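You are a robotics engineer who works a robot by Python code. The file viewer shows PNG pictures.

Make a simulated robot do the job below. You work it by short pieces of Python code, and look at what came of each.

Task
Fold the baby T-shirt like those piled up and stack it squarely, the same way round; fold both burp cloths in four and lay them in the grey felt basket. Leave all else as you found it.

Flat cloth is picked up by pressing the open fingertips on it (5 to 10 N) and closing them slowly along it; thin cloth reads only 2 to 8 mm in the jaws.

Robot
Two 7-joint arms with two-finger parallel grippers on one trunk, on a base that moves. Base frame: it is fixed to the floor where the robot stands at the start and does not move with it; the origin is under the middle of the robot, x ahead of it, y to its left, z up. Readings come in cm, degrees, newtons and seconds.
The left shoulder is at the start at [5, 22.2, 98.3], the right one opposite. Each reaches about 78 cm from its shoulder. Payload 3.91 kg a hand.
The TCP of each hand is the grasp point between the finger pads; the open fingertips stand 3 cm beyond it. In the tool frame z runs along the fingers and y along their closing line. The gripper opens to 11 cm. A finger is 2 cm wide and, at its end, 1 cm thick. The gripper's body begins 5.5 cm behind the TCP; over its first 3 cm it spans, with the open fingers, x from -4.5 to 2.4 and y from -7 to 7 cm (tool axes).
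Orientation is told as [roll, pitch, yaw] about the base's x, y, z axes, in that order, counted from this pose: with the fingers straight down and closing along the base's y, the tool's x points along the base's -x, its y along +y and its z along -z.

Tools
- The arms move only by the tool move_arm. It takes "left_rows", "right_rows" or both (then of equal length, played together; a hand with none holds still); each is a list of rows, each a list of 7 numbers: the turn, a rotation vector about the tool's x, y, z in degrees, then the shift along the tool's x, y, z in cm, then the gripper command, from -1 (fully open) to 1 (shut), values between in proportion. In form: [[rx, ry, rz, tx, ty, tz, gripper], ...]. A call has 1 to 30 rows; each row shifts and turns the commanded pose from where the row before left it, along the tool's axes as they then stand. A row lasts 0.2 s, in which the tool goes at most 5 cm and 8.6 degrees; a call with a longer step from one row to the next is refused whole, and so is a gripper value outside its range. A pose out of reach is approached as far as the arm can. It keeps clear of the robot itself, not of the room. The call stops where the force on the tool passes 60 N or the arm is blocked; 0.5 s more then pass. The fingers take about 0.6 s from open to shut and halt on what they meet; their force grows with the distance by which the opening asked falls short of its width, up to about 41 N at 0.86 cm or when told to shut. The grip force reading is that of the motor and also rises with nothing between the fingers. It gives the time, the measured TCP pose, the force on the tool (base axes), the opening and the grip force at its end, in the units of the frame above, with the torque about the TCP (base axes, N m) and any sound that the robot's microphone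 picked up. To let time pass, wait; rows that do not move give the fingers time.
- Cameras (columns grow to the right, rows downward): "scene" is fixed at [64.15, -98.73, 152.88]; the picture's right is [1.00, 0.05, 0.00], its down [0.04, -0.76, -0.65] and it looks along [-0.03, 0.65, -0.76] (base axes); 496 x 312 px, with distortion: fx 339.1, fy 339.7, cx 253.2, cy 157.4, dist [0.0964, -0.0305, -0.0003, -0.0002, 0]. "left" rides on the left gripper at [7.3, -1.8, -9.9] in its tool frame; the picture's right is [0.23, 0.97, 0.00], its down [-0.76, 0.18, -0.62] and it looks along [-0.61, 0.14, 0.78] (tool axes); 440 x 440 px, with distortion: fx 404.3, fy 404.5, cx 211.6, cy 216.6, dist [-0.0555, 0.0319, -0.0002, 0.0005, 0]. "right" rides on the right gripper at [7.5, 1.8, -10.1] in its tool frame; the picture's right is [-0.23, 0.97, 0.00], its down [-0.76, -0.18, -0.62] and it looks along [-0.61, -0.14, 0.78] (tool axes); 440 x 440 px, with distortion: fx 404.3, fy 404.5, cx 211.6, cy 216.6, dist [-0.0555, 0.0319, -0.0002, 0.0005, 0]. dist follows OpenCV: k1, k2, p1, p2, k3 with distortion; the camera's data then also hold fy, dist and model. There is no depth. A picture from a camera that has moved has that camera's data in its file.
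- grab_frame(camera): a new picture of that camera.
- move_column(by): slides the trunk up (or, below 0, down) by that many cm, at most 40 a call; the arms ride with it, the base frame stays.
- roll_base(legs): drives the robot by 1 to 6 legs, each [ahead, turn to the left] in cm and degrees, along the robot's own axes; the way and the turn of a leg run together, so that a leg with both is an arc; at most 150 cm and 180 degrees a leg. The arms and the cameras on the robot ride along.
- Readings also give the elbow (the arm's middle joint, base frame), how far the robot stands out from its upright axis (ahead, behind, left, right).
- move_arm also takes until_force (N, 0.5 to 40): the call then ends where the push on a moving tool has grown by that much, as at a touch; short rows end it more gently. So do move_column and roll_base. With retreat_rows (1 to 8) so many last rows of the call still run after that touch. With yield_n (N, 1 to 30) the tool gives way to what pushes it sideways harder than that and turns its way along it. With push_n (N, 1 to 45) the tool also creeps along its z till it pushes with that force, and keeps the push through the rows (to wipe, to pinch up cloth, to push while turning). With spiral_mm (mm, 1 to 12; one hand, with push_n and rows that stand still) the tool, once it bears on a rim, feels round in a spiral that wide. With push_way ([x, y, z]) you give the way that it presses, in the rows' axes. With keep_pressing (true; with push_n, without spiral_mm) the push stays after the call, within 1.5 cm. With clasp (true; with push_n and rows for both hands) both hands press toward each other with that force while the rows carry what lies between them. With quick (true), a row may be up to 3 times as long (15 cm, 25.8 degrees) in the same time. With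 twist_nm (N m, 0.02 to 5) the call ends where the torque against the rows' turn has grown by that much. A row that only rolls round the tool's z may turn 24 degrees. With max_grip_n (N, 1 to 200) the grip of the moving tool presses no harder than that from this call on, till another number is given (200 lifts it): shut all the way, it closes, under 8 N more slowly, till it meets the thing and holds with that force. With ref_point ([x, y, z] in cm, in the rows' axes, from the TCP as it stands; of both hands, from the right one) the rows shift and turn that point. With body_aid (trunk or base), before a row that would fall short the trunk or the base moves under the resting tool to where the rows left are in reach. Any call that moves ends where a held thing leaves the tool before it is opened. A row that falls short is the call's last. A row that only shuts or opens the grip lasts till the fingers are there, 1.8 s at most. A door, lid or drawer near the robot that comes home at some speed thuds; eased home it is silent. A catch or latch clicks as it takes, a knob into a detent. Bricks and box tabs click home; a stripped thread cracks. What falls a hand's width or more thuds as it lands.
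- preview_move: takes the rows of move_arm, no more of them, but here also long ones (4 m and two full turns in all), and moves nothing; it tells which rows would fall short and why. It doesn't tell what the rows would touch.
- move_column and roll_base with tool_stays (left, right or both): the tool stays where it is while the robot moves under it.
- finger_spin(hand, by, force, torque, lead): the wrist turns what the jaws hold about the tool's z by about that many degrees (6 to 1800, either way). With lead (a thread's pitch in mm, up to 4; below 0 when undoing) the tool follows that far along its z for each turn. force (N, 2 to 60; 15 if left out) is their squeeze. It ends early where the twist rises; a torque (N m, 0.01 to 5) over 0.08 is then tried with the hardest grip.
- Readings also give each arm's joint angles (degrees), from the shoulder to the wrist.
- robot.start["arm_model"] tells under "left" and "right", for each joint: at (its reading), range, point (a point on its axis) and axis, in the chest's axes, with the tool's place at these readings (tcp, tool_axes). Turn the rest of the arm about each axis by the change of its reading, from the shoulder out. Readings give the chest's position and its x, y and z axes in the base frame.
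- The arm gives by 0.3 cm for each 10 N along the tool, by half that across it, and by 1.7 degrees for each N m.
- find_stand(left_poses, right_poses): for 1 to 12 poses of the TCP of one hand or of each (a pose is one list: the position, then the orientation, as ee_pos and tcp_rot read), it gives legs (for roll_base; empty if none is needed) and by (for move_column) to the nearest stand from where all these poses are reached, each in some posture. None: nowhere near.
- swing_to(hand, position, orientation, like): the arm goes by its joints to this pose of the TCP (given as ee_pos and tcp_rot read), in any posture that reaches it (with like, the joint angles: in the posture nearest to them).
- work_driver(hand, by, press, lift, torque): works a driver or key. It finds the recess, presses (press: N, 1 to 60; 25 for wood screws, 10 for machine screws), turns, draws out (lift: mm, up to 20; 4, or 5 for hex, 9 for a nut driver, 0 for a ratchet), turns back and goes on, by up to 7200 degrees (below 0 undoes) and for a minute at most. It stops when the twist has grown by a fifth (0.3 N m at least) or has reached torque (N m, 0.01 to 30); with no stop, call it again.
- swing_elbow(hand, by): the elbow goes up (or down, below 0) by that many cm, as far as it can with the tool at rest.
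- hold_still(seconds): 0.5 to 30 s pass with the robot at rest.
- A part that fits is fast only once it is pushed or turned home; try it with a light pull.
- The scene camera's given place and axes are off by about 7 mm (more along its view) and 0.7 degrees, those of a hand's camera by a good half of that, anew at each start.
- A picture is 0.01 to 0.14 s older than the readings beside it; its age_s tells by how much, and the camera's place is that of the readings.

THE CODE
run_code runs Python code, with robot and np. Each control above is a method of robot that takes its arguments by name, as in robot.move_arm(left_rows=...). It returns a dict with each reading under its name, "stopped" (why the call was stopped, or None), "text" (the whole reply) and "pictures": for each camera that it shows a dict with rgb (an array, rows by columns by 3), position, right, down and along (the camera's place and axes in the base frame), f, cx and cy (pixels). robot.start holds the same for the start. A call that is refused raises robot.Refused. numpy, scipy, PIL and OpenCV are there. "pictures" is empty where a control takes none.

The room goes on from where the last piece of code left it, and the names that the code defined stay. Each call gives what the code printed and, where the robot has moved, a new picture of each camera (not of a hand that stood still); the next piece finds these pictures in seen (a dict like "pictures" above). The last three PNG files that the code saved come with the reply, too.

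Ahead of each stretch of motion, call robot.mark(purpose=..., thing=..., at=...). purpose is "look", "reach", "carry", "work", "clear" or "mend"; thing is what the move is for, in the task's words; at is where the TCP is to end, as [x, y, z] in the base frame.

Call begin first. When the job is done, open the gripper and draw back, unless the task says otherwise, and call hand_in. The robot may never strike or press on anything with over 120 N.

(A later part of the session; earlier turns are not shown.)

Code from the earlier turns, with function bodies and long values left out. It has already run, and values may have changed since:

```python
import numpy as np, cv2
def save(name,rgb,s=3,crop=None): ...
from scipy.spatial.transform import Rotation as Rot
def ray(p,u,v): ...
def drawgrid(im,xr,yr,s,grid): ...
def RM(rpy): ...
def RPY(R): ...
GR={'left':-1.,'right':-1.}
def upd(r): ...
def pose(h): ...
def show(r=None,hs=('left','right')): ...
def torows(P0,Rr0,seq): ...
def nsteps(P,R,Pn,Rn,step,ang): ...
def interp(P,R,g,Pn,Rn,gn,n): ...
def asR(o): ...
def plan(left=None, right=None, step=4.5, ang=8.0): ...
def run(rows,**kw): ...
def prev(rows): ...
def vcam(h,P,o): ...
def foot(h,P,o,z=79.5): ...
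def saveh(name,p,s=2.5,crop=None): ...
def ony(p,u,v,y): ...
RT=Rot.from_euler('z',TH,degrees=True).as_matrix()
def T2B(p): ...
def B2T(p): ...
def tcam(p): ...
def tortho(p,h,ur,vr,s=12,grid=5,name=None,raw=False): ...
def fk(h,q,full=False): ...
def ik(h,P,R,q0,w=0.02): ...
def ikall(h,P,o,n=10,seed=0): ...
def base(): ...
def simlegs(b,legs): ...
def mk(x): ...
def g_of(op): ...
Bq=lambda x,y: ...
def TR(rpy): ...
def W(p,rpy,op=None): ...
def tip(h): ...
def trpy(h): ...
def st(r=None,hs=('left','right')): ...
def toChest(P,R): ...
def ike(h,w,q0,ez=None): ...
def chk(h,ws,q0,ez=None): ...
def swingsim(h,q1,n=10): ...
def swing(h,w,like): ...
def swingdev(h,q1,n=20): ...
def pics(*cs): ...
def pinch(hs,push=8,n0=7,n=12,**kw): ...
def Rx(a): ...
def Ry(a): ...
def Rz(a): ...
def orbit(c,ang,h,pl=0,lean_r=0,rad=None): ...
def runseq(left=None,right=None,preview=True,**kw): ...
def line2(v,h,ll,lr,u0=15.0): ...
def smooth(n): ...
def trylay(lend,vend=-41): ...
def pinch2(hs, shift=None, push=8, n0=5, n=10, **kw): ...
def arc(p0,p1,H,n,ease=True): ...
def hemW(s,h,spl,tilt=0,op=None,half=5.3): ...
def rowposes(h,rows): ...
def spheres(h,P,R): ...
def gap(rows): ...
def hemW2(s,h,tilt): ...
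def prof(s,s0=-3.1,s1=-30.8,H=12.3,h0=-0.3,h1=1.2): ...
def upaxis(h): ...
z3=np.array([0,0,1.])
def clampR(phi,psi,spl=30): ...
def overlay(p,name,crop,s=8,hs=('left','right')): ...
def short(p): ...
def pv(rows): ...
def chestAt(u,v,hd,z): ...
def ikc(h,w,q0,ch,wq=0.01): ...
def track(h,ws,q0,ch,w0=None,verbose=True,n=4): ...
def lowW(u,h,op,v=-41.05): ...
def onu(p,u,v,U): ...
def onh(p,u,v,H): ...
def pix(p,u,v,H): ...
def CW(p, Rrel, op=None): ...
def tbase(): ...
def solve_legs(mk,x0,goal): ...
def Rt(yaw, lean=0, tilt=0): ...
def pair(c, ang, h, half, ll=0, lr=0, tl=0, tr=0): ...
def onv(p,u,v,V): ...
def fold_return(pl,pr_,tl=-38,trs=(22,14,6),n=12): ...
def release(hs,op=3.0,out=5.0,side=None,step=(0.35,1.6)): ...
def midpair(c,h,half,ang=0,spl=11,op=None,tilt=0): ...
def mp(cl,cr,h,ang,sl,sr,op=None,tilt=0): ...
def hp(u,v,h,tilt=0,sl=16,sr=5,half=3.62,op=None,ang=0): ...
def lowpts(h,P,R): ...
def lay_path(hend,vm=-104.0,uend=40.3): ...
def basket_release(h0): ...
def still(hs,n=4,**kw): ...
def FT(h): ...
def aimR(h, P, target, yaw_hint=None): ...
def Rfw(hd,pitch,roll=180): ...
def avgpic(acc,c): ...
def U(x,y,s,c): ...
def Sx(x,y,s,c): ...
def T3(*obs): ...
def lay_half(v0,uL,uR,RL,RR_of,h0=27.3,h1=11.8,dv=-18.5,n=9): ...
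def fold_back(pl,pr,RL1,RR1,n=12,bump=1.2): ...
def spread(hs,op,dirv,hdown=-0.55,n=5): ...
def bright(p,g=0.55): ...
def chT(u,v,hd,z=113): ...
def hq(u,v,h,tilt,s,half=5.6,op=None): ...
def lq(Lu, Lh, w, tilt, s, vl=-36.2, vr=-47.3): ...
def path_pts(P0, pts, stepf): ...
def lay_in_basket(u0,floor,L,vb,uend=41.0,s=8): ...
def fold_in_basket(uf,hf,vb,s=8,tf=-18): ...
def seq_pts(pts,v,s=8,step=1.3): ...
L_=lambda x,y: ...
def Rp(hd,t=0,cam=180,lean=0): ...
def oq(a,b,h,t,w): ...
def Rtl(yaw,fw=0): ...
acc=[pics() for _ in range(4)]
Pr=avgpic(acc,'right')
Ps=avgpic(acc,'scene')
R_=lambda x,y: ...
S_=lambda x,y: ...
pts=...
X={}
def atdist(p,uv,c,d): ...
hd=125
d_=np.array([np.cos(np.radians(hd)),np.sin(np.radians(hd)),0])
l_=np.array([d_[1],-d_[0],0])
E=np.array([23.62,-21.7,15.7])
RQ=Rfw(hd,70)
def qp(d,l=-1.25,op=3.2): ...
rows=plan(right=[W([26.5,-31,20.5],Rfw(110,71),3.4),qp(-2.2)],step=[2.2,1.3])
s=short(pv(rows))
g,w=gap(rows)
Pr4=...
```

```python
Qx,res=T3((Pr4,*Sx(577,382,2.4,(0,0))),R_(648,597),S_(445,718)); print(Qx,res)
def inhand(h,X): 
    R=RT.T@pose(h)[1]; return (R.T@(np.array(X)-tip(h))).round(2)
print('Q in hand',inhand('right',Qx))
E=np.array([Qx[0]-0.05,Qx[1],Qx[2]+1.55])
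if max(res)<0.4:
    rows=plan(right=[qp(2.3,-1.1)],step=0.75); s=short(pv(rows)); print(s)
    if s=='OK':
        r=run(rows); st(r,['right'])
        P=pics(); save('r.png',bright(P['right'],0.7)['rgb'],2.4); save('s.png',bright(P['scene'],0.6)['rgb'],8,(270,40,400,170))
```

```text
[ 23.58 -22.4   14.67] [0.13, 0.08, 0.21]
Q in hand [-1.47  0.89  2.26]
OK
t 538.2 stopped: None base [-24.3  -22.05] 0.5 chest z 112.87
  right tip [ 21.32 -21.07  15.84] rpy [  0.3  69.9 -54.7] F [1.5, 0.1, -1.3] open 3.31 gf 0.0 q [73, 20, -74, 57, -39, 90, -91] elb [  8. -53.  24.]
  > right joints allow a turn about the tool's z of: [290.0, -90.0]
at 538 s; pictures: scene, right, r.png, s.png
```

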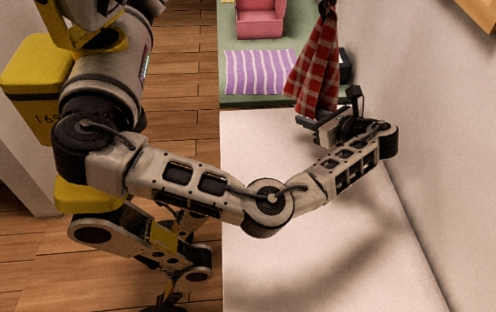

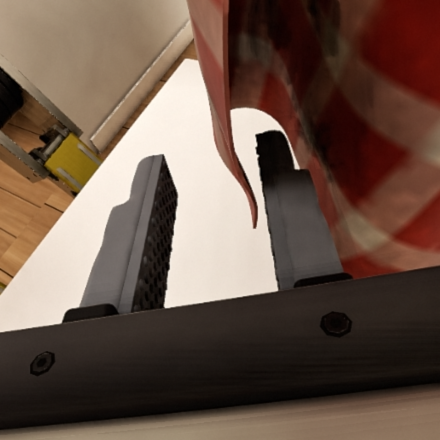

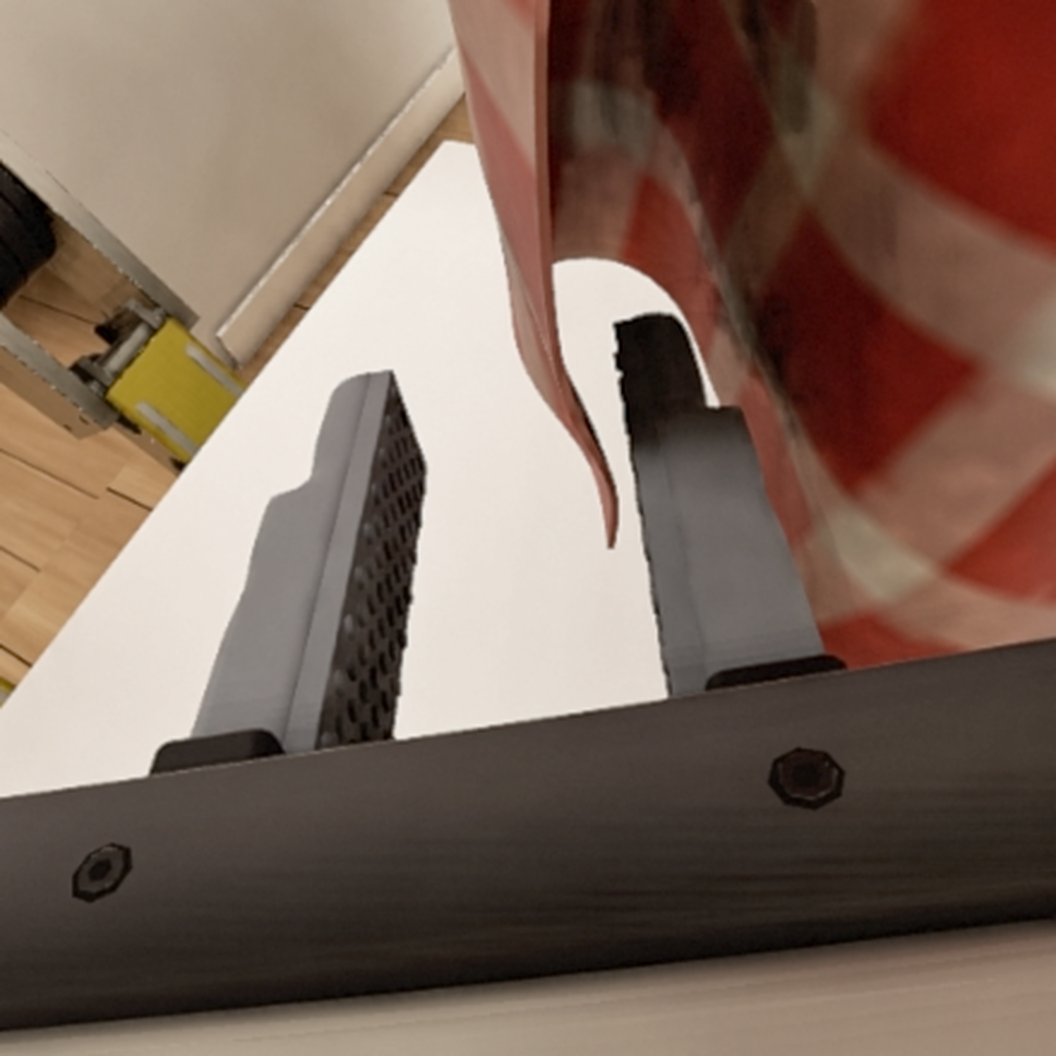

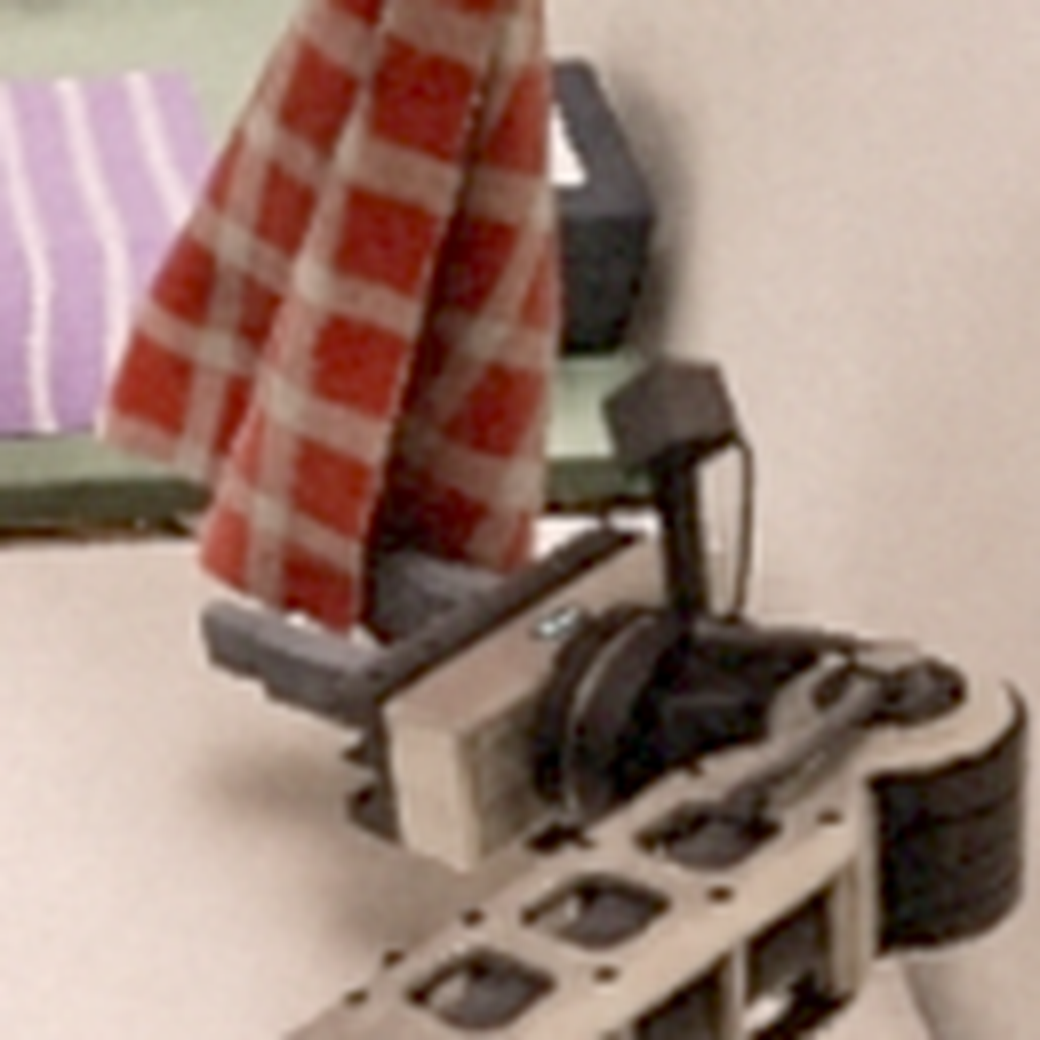

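```python
robot.mark(purpose='work',thing='red burp cloth, clamp the second corner',at=list(map(float,qp(2.4,-0.4)[0])))
r=run(plan(right=[qp(2.45,-0.4,1.3)],step=0.3))
r=run({'right_rows':[[0,0,0,0,0,0,1.]]}); st(r,['right'])
P=pics('right'); save('r.png',bright(P['right'],0.7)['rgb'],2)
```

```text
t 540.3 stopped: None base [-24.3  -22.05] 0.5 chest z 112.87
  right tip [ 21.77 -20.58  15.83] rpy [ -0.4  70.1 -55.3] F [1.7, 1.3, -3.0] open 0.2 gf 40.9 q [74, 19, -74, 54, -39, 91, -91] elb [  9. -52.  24.]
  > right joints allow a turn about the tool's z of: [290.0, -90.0]
at 540 s; pictures: scene, right, r.png
```

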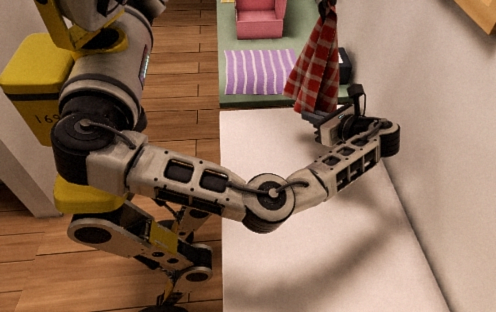

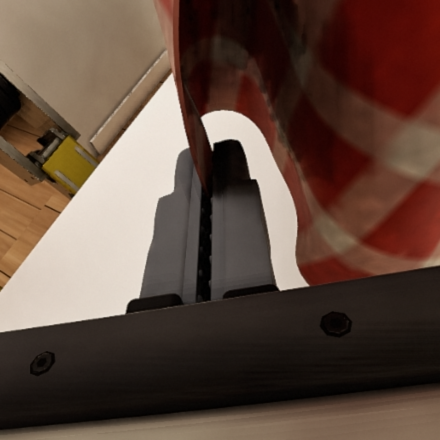

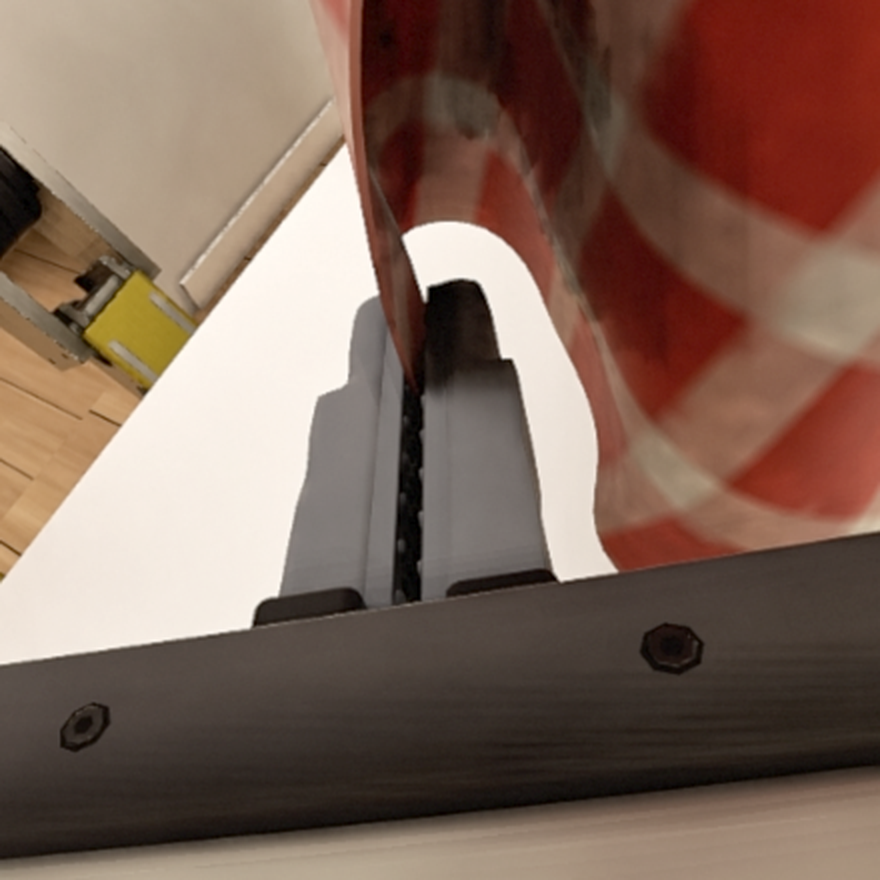

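```python
l0=tip('left'); r0=tip('right'); RL0=pose('left')[1]; slerp=lambda A,B,s:A@Rot.from_rotvec(Rot.from_matrix(A.T@B).as_rotvec()*s).as_matrix()
def transfer(v0,n=18):
    Lw=[];Rw=[]; l1=np.array([5.8,v0,33.]); off0=r0-l0
    dirv=lambda az,el:np.array([np.cos(np.radians(el))*np.cos(np.radians(az)),np.cos(np.radians(el))*np.sin(np.radians(az)),np.sin(np.radians(el))])
    for s in 0.5*smooth(n)+0.5*np.arange(1,n+1)/n:
        L=l0+(l1-l0)*s; az=-55*(1-s**1.3); el=-88*(1-s)
        dist=25.6-1.0*np.sin(np.pi*s)
        off=dirv(az,el)*dist+(off0-dirv(-55,-88)*25.6)*(1-s)**2
        Lw.append(W(L,slerp(RL0,Rtl(90,6),s))); Rw.append(W(L+off,Rfw(az+180,70-83*s)))
    return Lw,Rw
Lw,Rw=transfer(-29)
rows={'left_rows':torows(*pose('left'),[(w[0],w[1],1.) for w in Lw]),'right_rows':torows(*pose('right'),[(w[0],w[1],1.) for w in Rw])}
g,w=gap(rows); s=short(pv(rows)); print(s)
if s=='OK' and g>1.5 and w>1.5:
    robot.mark(purpose='work',thing='red burp cloth, hang it open by two corners',at=list(map(float,Rw[-1][0])))
    r=run(rows); st(r)
    P=pics(); saveh('l.png',P['left'],2); saveh('r.png',P['right'],2); save('s.png',bright(P['scene'],0.7)['rgb'],4,(180,20,440,240))
```

```text
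hand gap 4.7 (row 18), wall 1.5
OK
t 545.7 stopped: None base [-24.3  -22.05] 0.5 chest z 112.88
  left tip [  5.76 -28.96  32.97] rpy [-5.9  0.2 90. ] F [-0.1, 0.7, -1.0] open 0.27 gf 20.7 q [129, 3, -84, 92, -56, 96, 2] elb [ 3. -0. 51.]
  right tip [ 31.33 -29.03  32.99] rpy [ -0.3 -12.9  -0.3] F [-0.2, 1.8, -0.1] open 0.2 gf 40.7 q [117, 12, -91, 58, -80, 99, -133] elb [  7. -48.  45.]
  > left joints allow a turn about the tool's z of: [180.0, -200.0]
  > right joints allow a turn about the tool's z of: [310.0, -40.0]
at 546 s; pictures: scene, right, left, l.png, r.png, s.png
```

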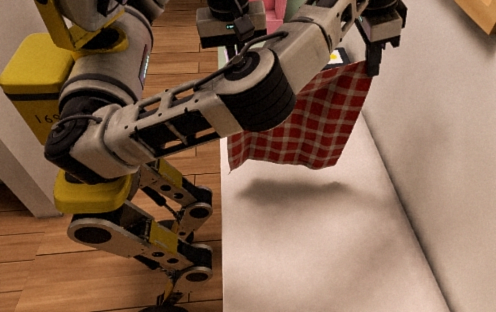

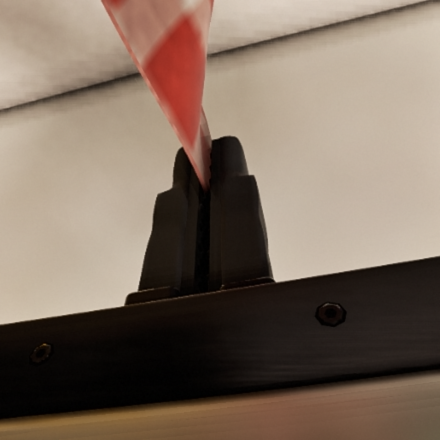

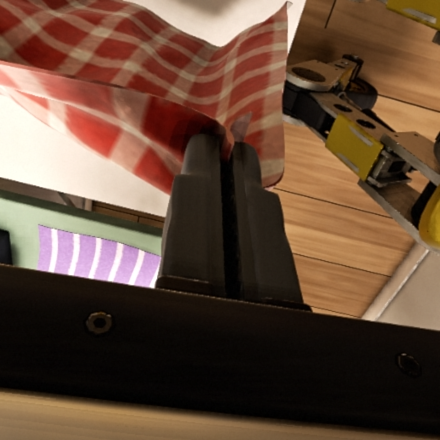

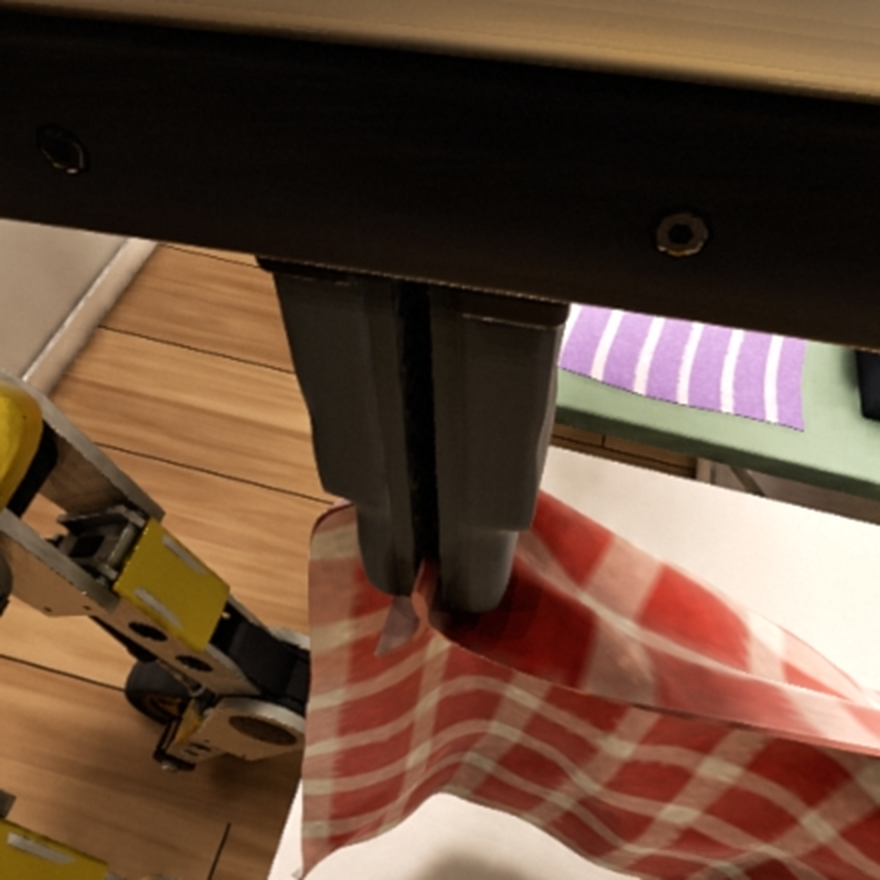

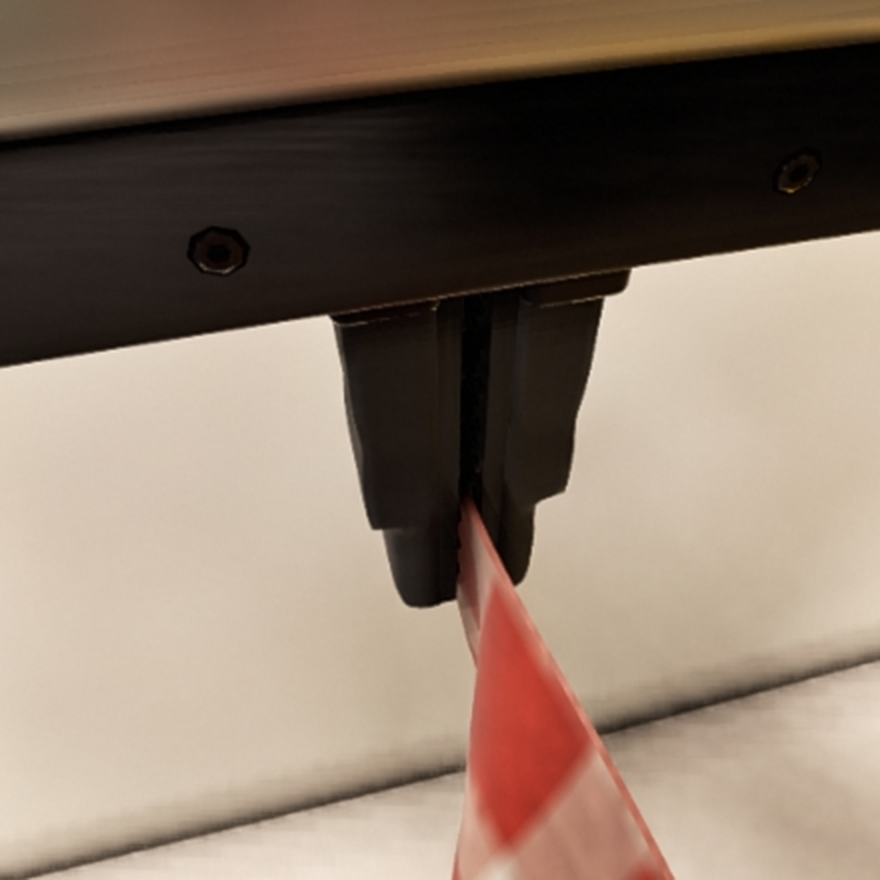

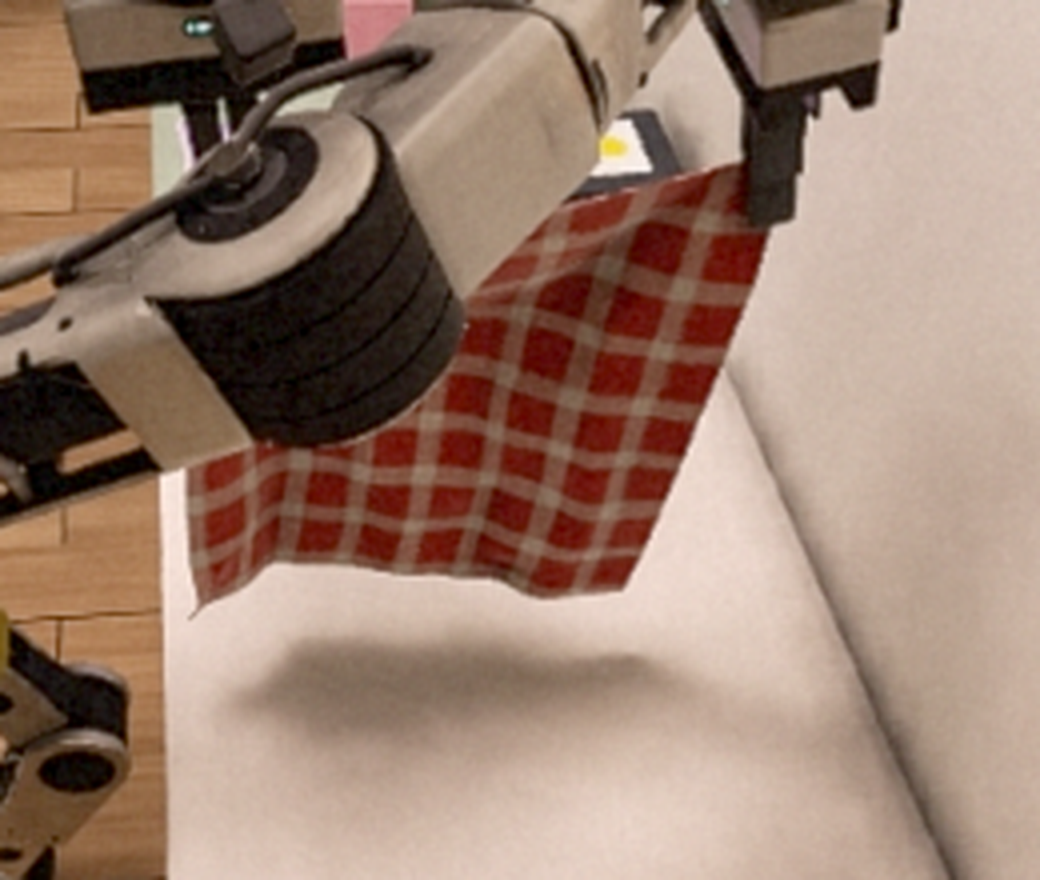

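```python
acc=[pics() for _ in range(6)]; Pl=avgpic(acc,'left');Ps=avgpic(acc,'scene')
save('s.png',bright(Ps,0.7)['rgb'],7,(215,100,375,200)); saveh('l.png',Pl,4,(120,240,440,440))
for v in(-30,-28.5,-27): print(v,[onv(Ps,*Sx(x,y,4,(180,20)),v).round(1).tolist() for x,y in[(190,620),(280,562),(400,572),(545,598),(625,590)]])
```

```text
-30 [[2.0, -30.0, 5.0], [7.6, -30.0, 10.0], [15.0, -30.0, 8.4], [24.4, -30.0, 4.9], [29.4, -30.0, 5.2]]
-28.5 [[1.9, -28.5, 3.1], [7.7, -28.5, 8.3], [15.3, -28.5, 6.6], [25.0, -28.5, 3.0], [30.1, -28.5, 3.3]]
-27 [[1.8, -27.0, 1.2], [7.8, -27.0, 6.5], [15.6, -27.0, 4.8], [25.5, -27.0, 1.1], [30.9, -27.0, 1.4]]
at 547 s; pictures: s.png, l.png
```

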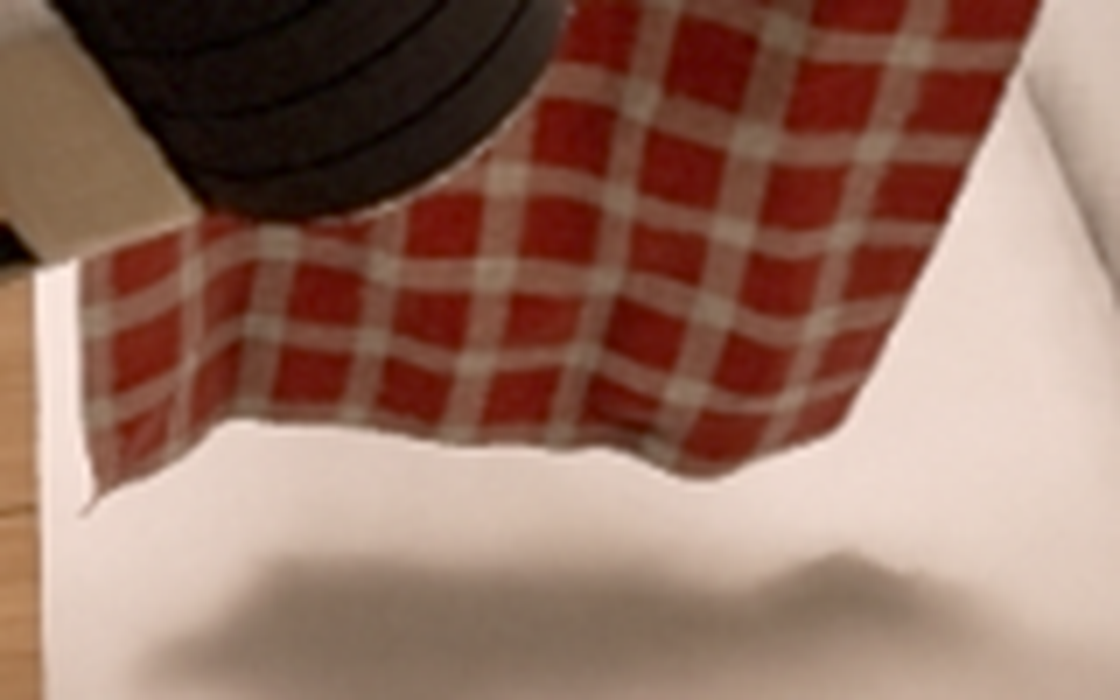

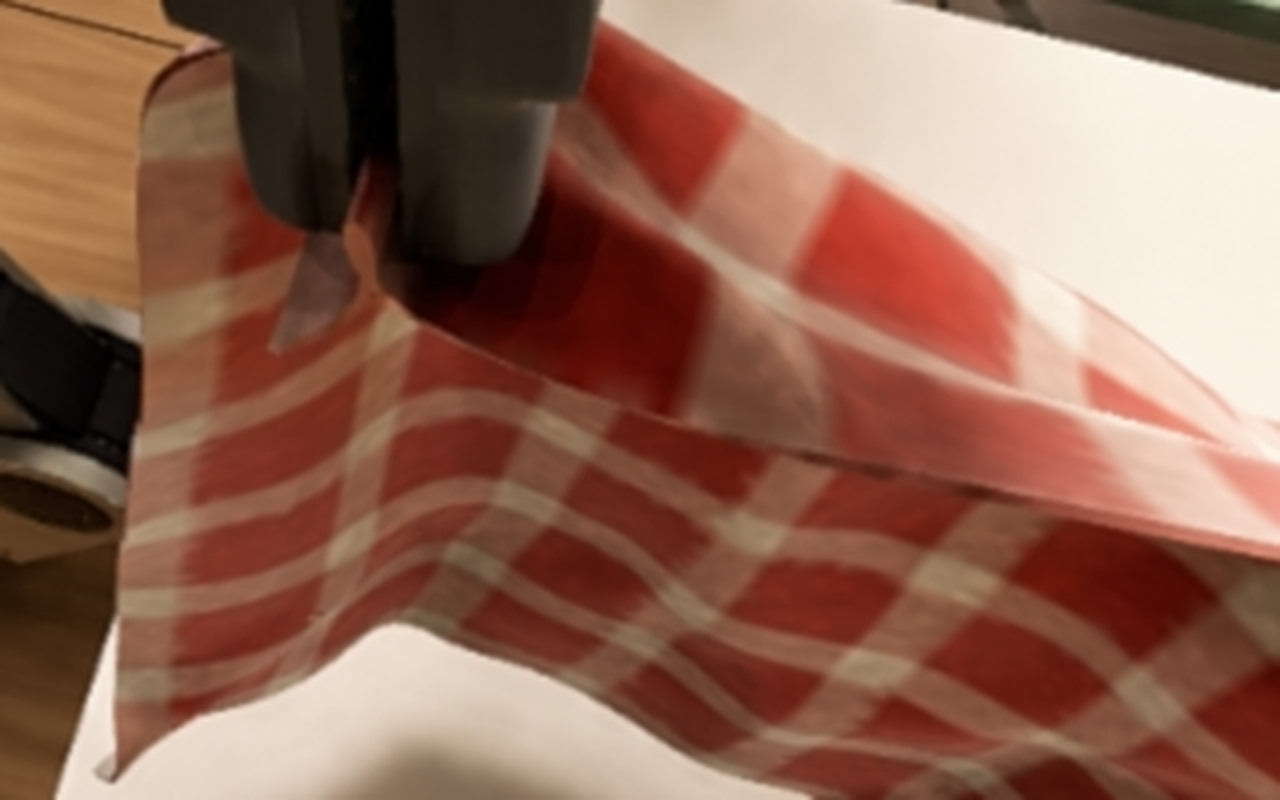

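```python
st()
acc=[pics() for _ in range(4)]
ps=avgpic(acc,'scene')
save('a.png',ps['rgb'],2.6)
saveh('b.png',avgpic(acc,'left')['rgb'] if False else avgpic(acc,'left'),1.8)
saveh('c.png',avgpic(acc,'right'),1.8)
```

```text
t 545.7 stopped: None base [-24.3  -22.05] 0.5 chest z 112.88
  left tip [  5.76 -28.96  32.97] rpy [-5.9  0.2 90. ] F [-0.1, 0.7, -1.0] open 0.27 gf 20.7 q [129, 3, -84, 92, -56, 96, 2] elb [ 3. -0. 51.]
  right tip [ 31.33 -29.03  32.99] rpy [ -0.3 -12.9  -0.3] F [-0.2, 1.8, -0.1] open 0.2 gf 40.7 q [117, 12, -91, 58, -80, 99, -133] elb [  7. -48.  45.]
at 547 s; pictures: a.png, b.png, c.png
```

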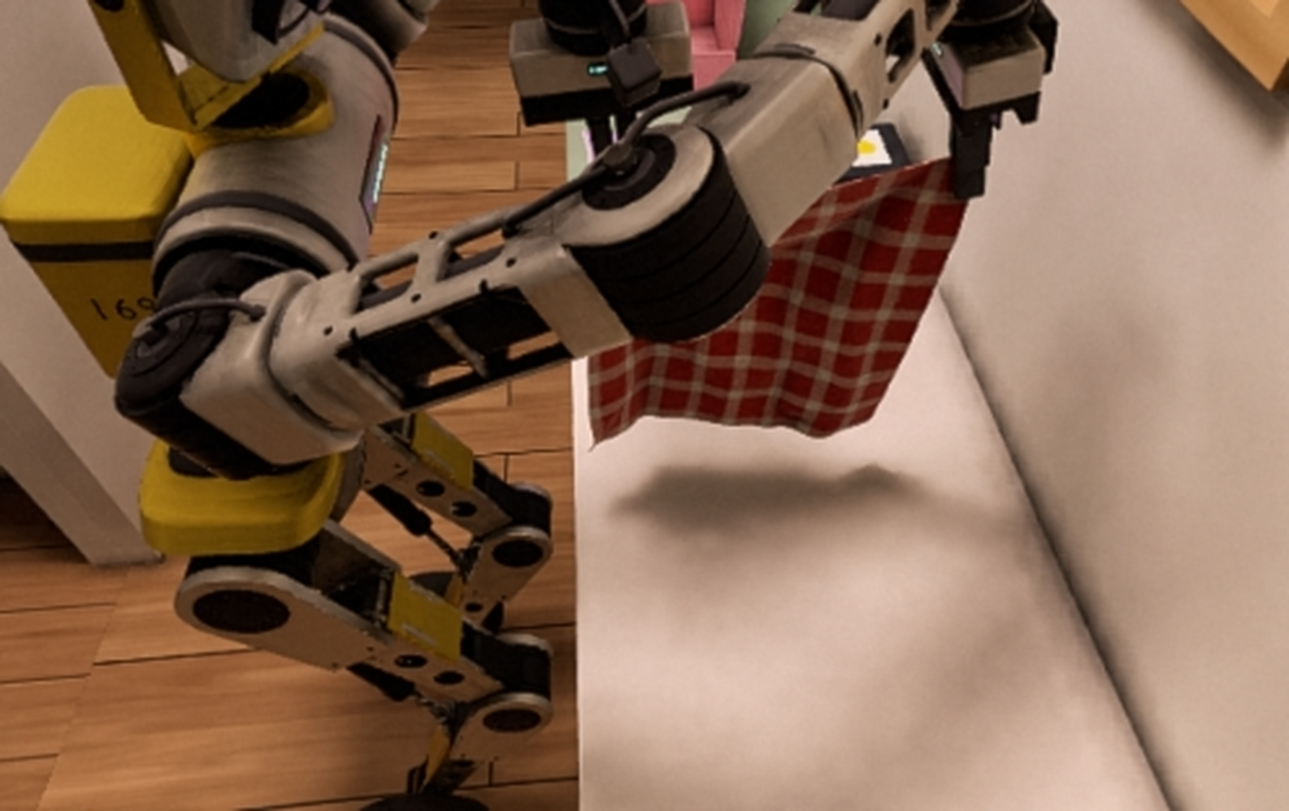

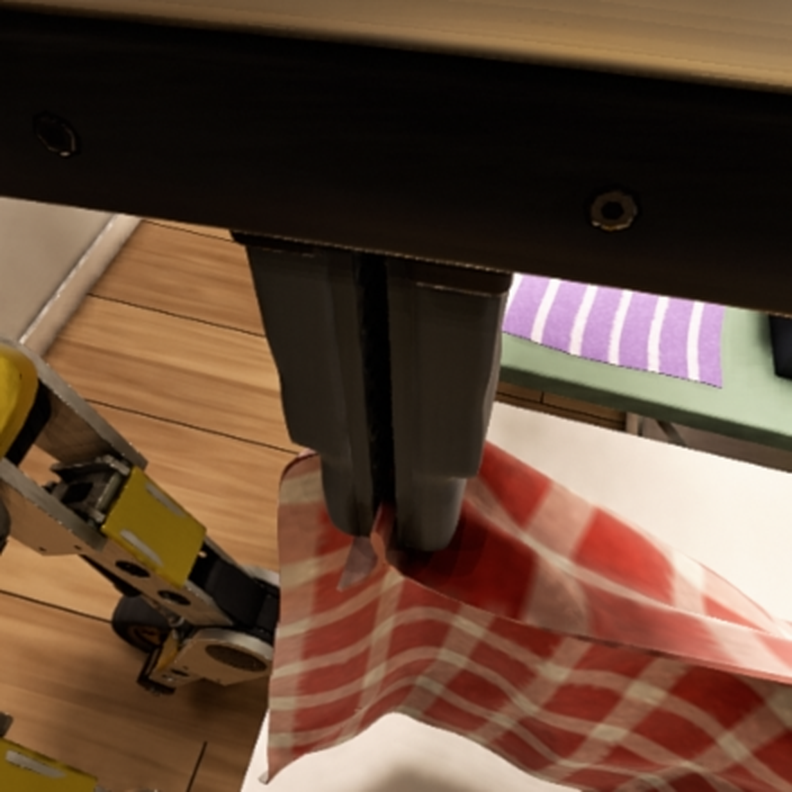

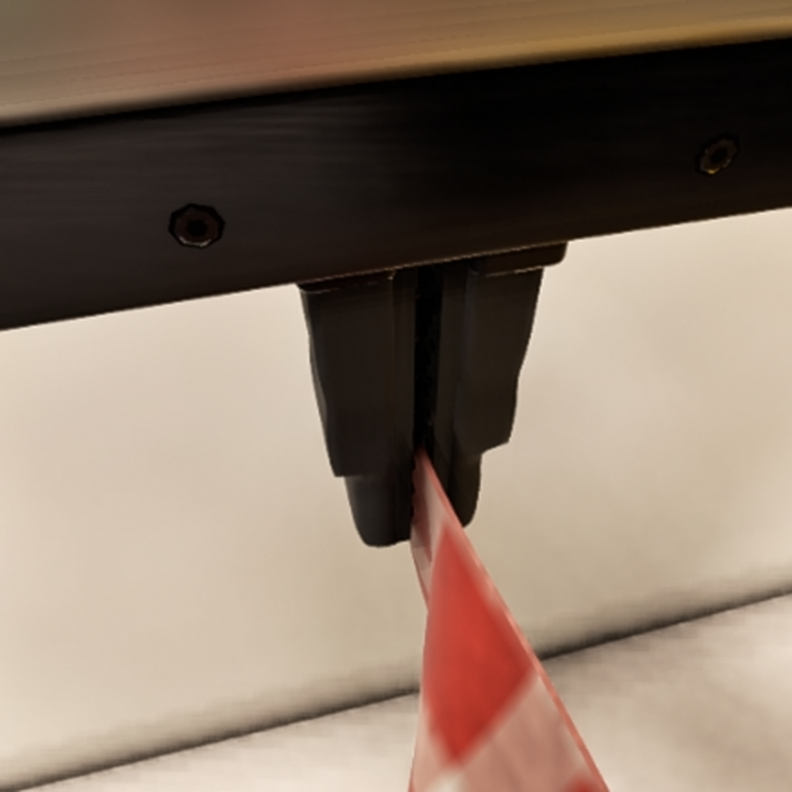

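```python
Lw=[];Rw=[]
for v,h in [(-28.9,32.0),(-28.5,30.3),(-27.8,28.6)]:
    Lw.append(W([5.7,v,h],Rtl(90,6))); Rw.append(W([31.4,v,h],Rt(0,-13)))
a,b=lay_half(-27.8,5.7,31.5,lambda s:Rtl(90,6),lambda s:Rt(0,-13,6*s),h0=28.0,h1=13.0,dv=18.0,n=10)
Lw+=a;Rw+=b
rows={h+'_rows':torows(*pose(h),[(w[0],w[1],1.) for w in s]) for h,s in(('left',Lw),('right',Rw))}
print(pv(rows)['text']); gap(rows); print(GR)
```

```text
every row is in reach
hand gap 4.8 (row 3), wall 11.0
{'left': 1.0, 'right': 1.0}
at 547 s; pictures: scene
```

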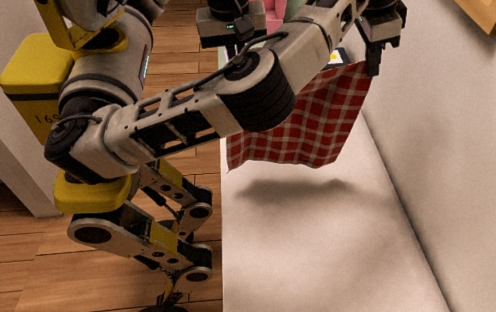

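```python
robot.mark(purpose='work',thing='red burp cloth',at=[float(x) for x in Lw[-1][0]])
r=run(rows); st(r)
acc=[pics() for _ in range(4)]
ps=avgpic(acc,'scene')
save('a.png',ps['rgb'],4,(180,20,440,220))
tortho(bright(ps),-0.8,(-3,40),(-40,0),20,5,'b.png')
saveh('c.png',avgpic(acc,'left'),1.8)
```

```text
t 550.3 stopped: None base [-24.3  -22.05] 0.5 chest z 112.84
  left tip [ 5.83 -9.76 13.09] rpy [-6.  -0.2 90. ] F [-0.5, -0.4, -1.1] open 0.27 gf 20.9 q [113, 42, -105, 137, -84, 79, 3] elb [ 2. 18. 40.]
  right tip [31.52 -9.72 13.05] rpy [  6.1 -13.2   0.3] F [-0.6, 4.3, 2.3] open 0.2 gf 41.7 q [96, -14, -96, 42, -88, 77, -124] elb [  9. -35.  34.]
  > left joints allow a turn about the tool's z of: [170.0, -170.0]
  > right joints allow a turn about the tool's z of: [290.0, -40.0]
at 551 s; pictures: scene, right, left, a.png, b.png, c.png
```

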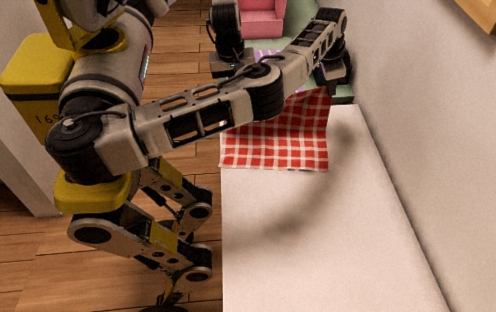

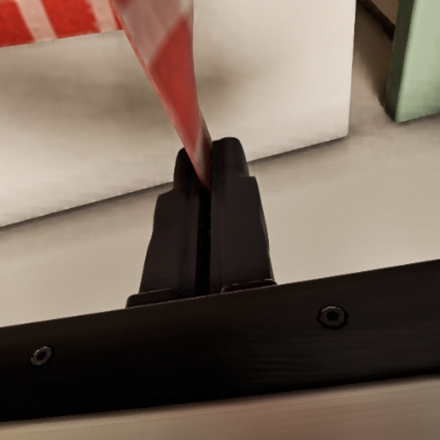

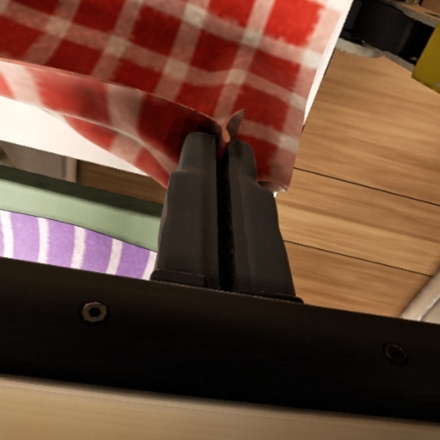

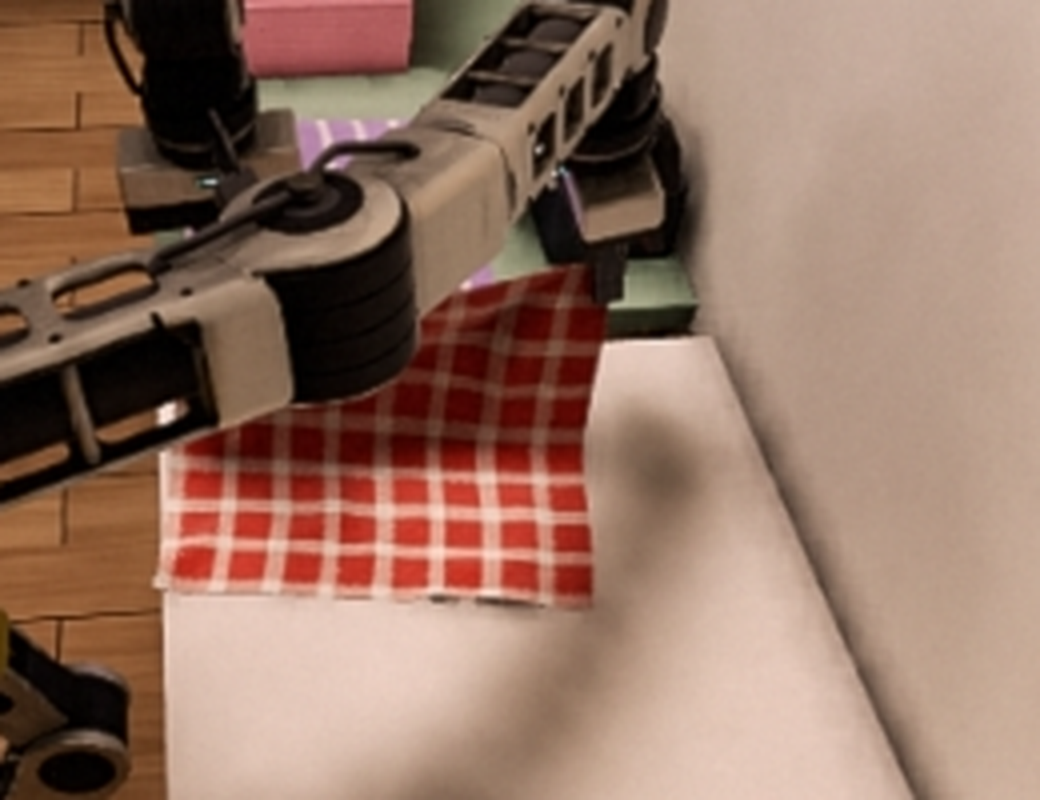

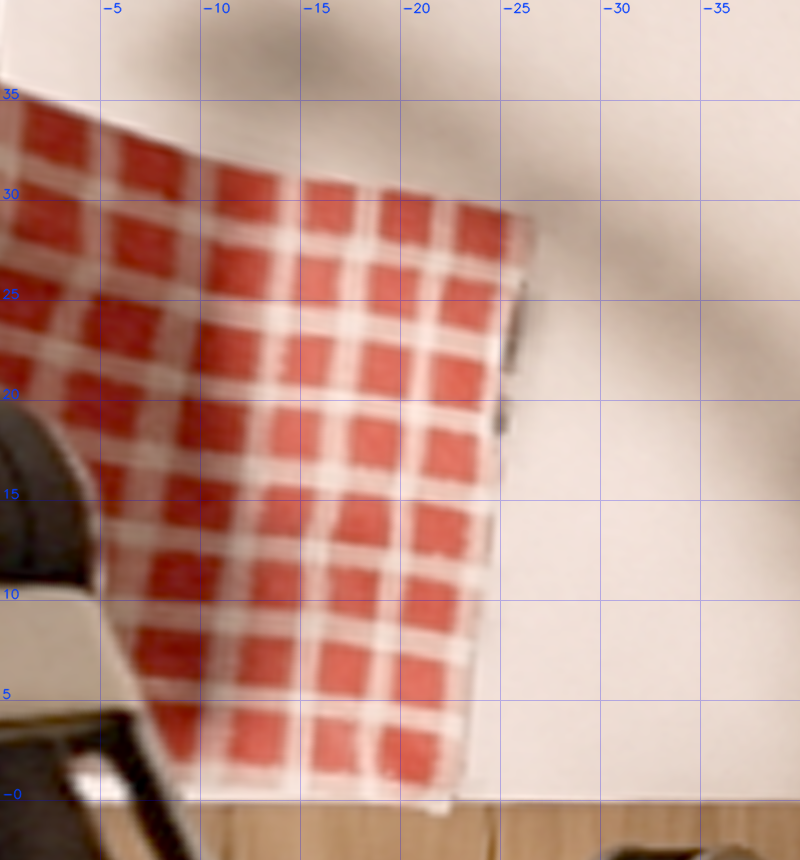

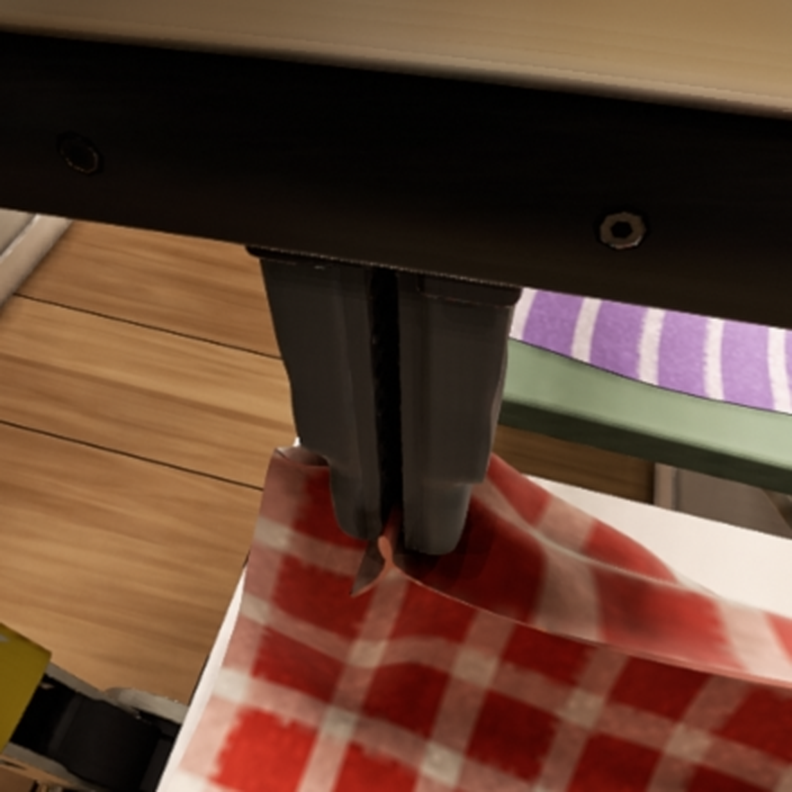

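```python
def fold_ws(pl,pr,RL1,RR1,n=12,bump=1.2):
    l0,r0=tip('left'),tip('right'); RL0,RR0=pose('left')[1],pose('right')[1]
    sl=lambda A,B,s:A@Rot.from_rotvec(Rot.from_matrix(A.T@B).as_rotvec()*s).as_matrix()
    Lw=[];Rw=[]
    for s in (0.5*smooth(n)+0.5*np.arange(1,n+1)/n):
        b=np.array([0,0,bump*np.sin(np.pi*s)])
        Lw.append(W(l0+(np.array(pl)-l0)*s+b,sl(RL0,RL1,s))); Rw.append(W(r0+(np.array(pr)-r0)*s+b,sl(RR0,RR1,s)))
    return Lw,Rw
def rws(Lw,Rw): return {h+'_rows':torows(*pose(h),[(w[0],w[1],GR[h] if w[2] is None else w[2]) for w in s]) for h,s in(('left',Lw),('right',Rw)) if s}
for pl,pr,RL1,RR1 in [((2.7,-21.4,0.3),(28.0,-24.4,0.6),Rtl(83,0),Rt(-7,-13,36)),((2.7,-21.4,0.3),(28.0,-24.4,0.6),Rtl(83,-4),Rt(-7,-10,36))]:
    rows=rws(*fold_ws(pl,pr,RL1,RR1,bump=0.4))
    print(pv(rows)['text']); gap(rows)
```

```text
every row is in reach
hand gap 4.6 (row 3), wall 11.1
every row is in reach
hand gap 4.6 (row 3), wall 11.1
at 551 s; pictures: scene
```

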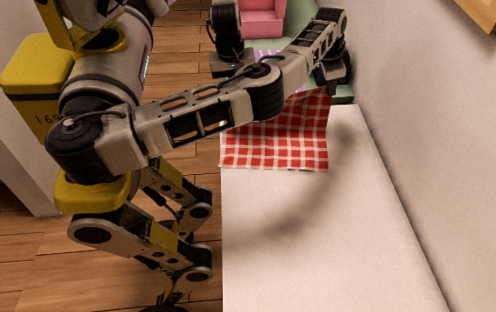

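```python
Lw,Rw=fold_ws((2.9,-20.2,1.6),(28.2,-23.2,1.9),Rtl(83,0),Rt(-7,-11,33),n=12,bump=0.4)
rows=rws(Lw,Rw); print(pv(rows)['text'])
robot.mark(purpose='work',thing='red burp cloth',at=[float(x) for x in Lw[-1][0]])
r=run(rows); st(r)
acc=[pics() for _ in range(4)]
ps=avgpic(acc,'scene')
saveh('a.png',avgpic(acc,'right'),1.8)
tortho(bright(ps),-0.8,(-3,40),(-40,0),20,5,'b.png')
saveh('c.png',avgpic(acc,'left'),1.8)
```

```text
every row is in reach
t 553.6 stopped: None base [-24.3  -22.05] 0.5 chest z 112.83
  left tip [  2.87 -20.21   1.59] rpy [-0.4 -0.1 83.1] F [1.9, 1.8, -2.2] open 0.27 gf 20.3 q [95, 14, -112, 124, -98, 70, 12] elb [10.  6. 34.]
  right tip [ 28.06 -23.26   1.89] rpy [ 33.2 -10.7  -7. ] F [-0.7, 4.0, -0.6] open 0.2 gf 40.5 q [79, 31, -96, 88, -92, 43, -121] elb [  7. -58.  26.]
  > left joints allow a turn about the tool's z of: [180.0, -160.0]
  > right joints allow a turn about the tool's z of: [290.0, -50.0]
at 554 s; pictures: scene, right, left, a.png, b.png, c.png
```

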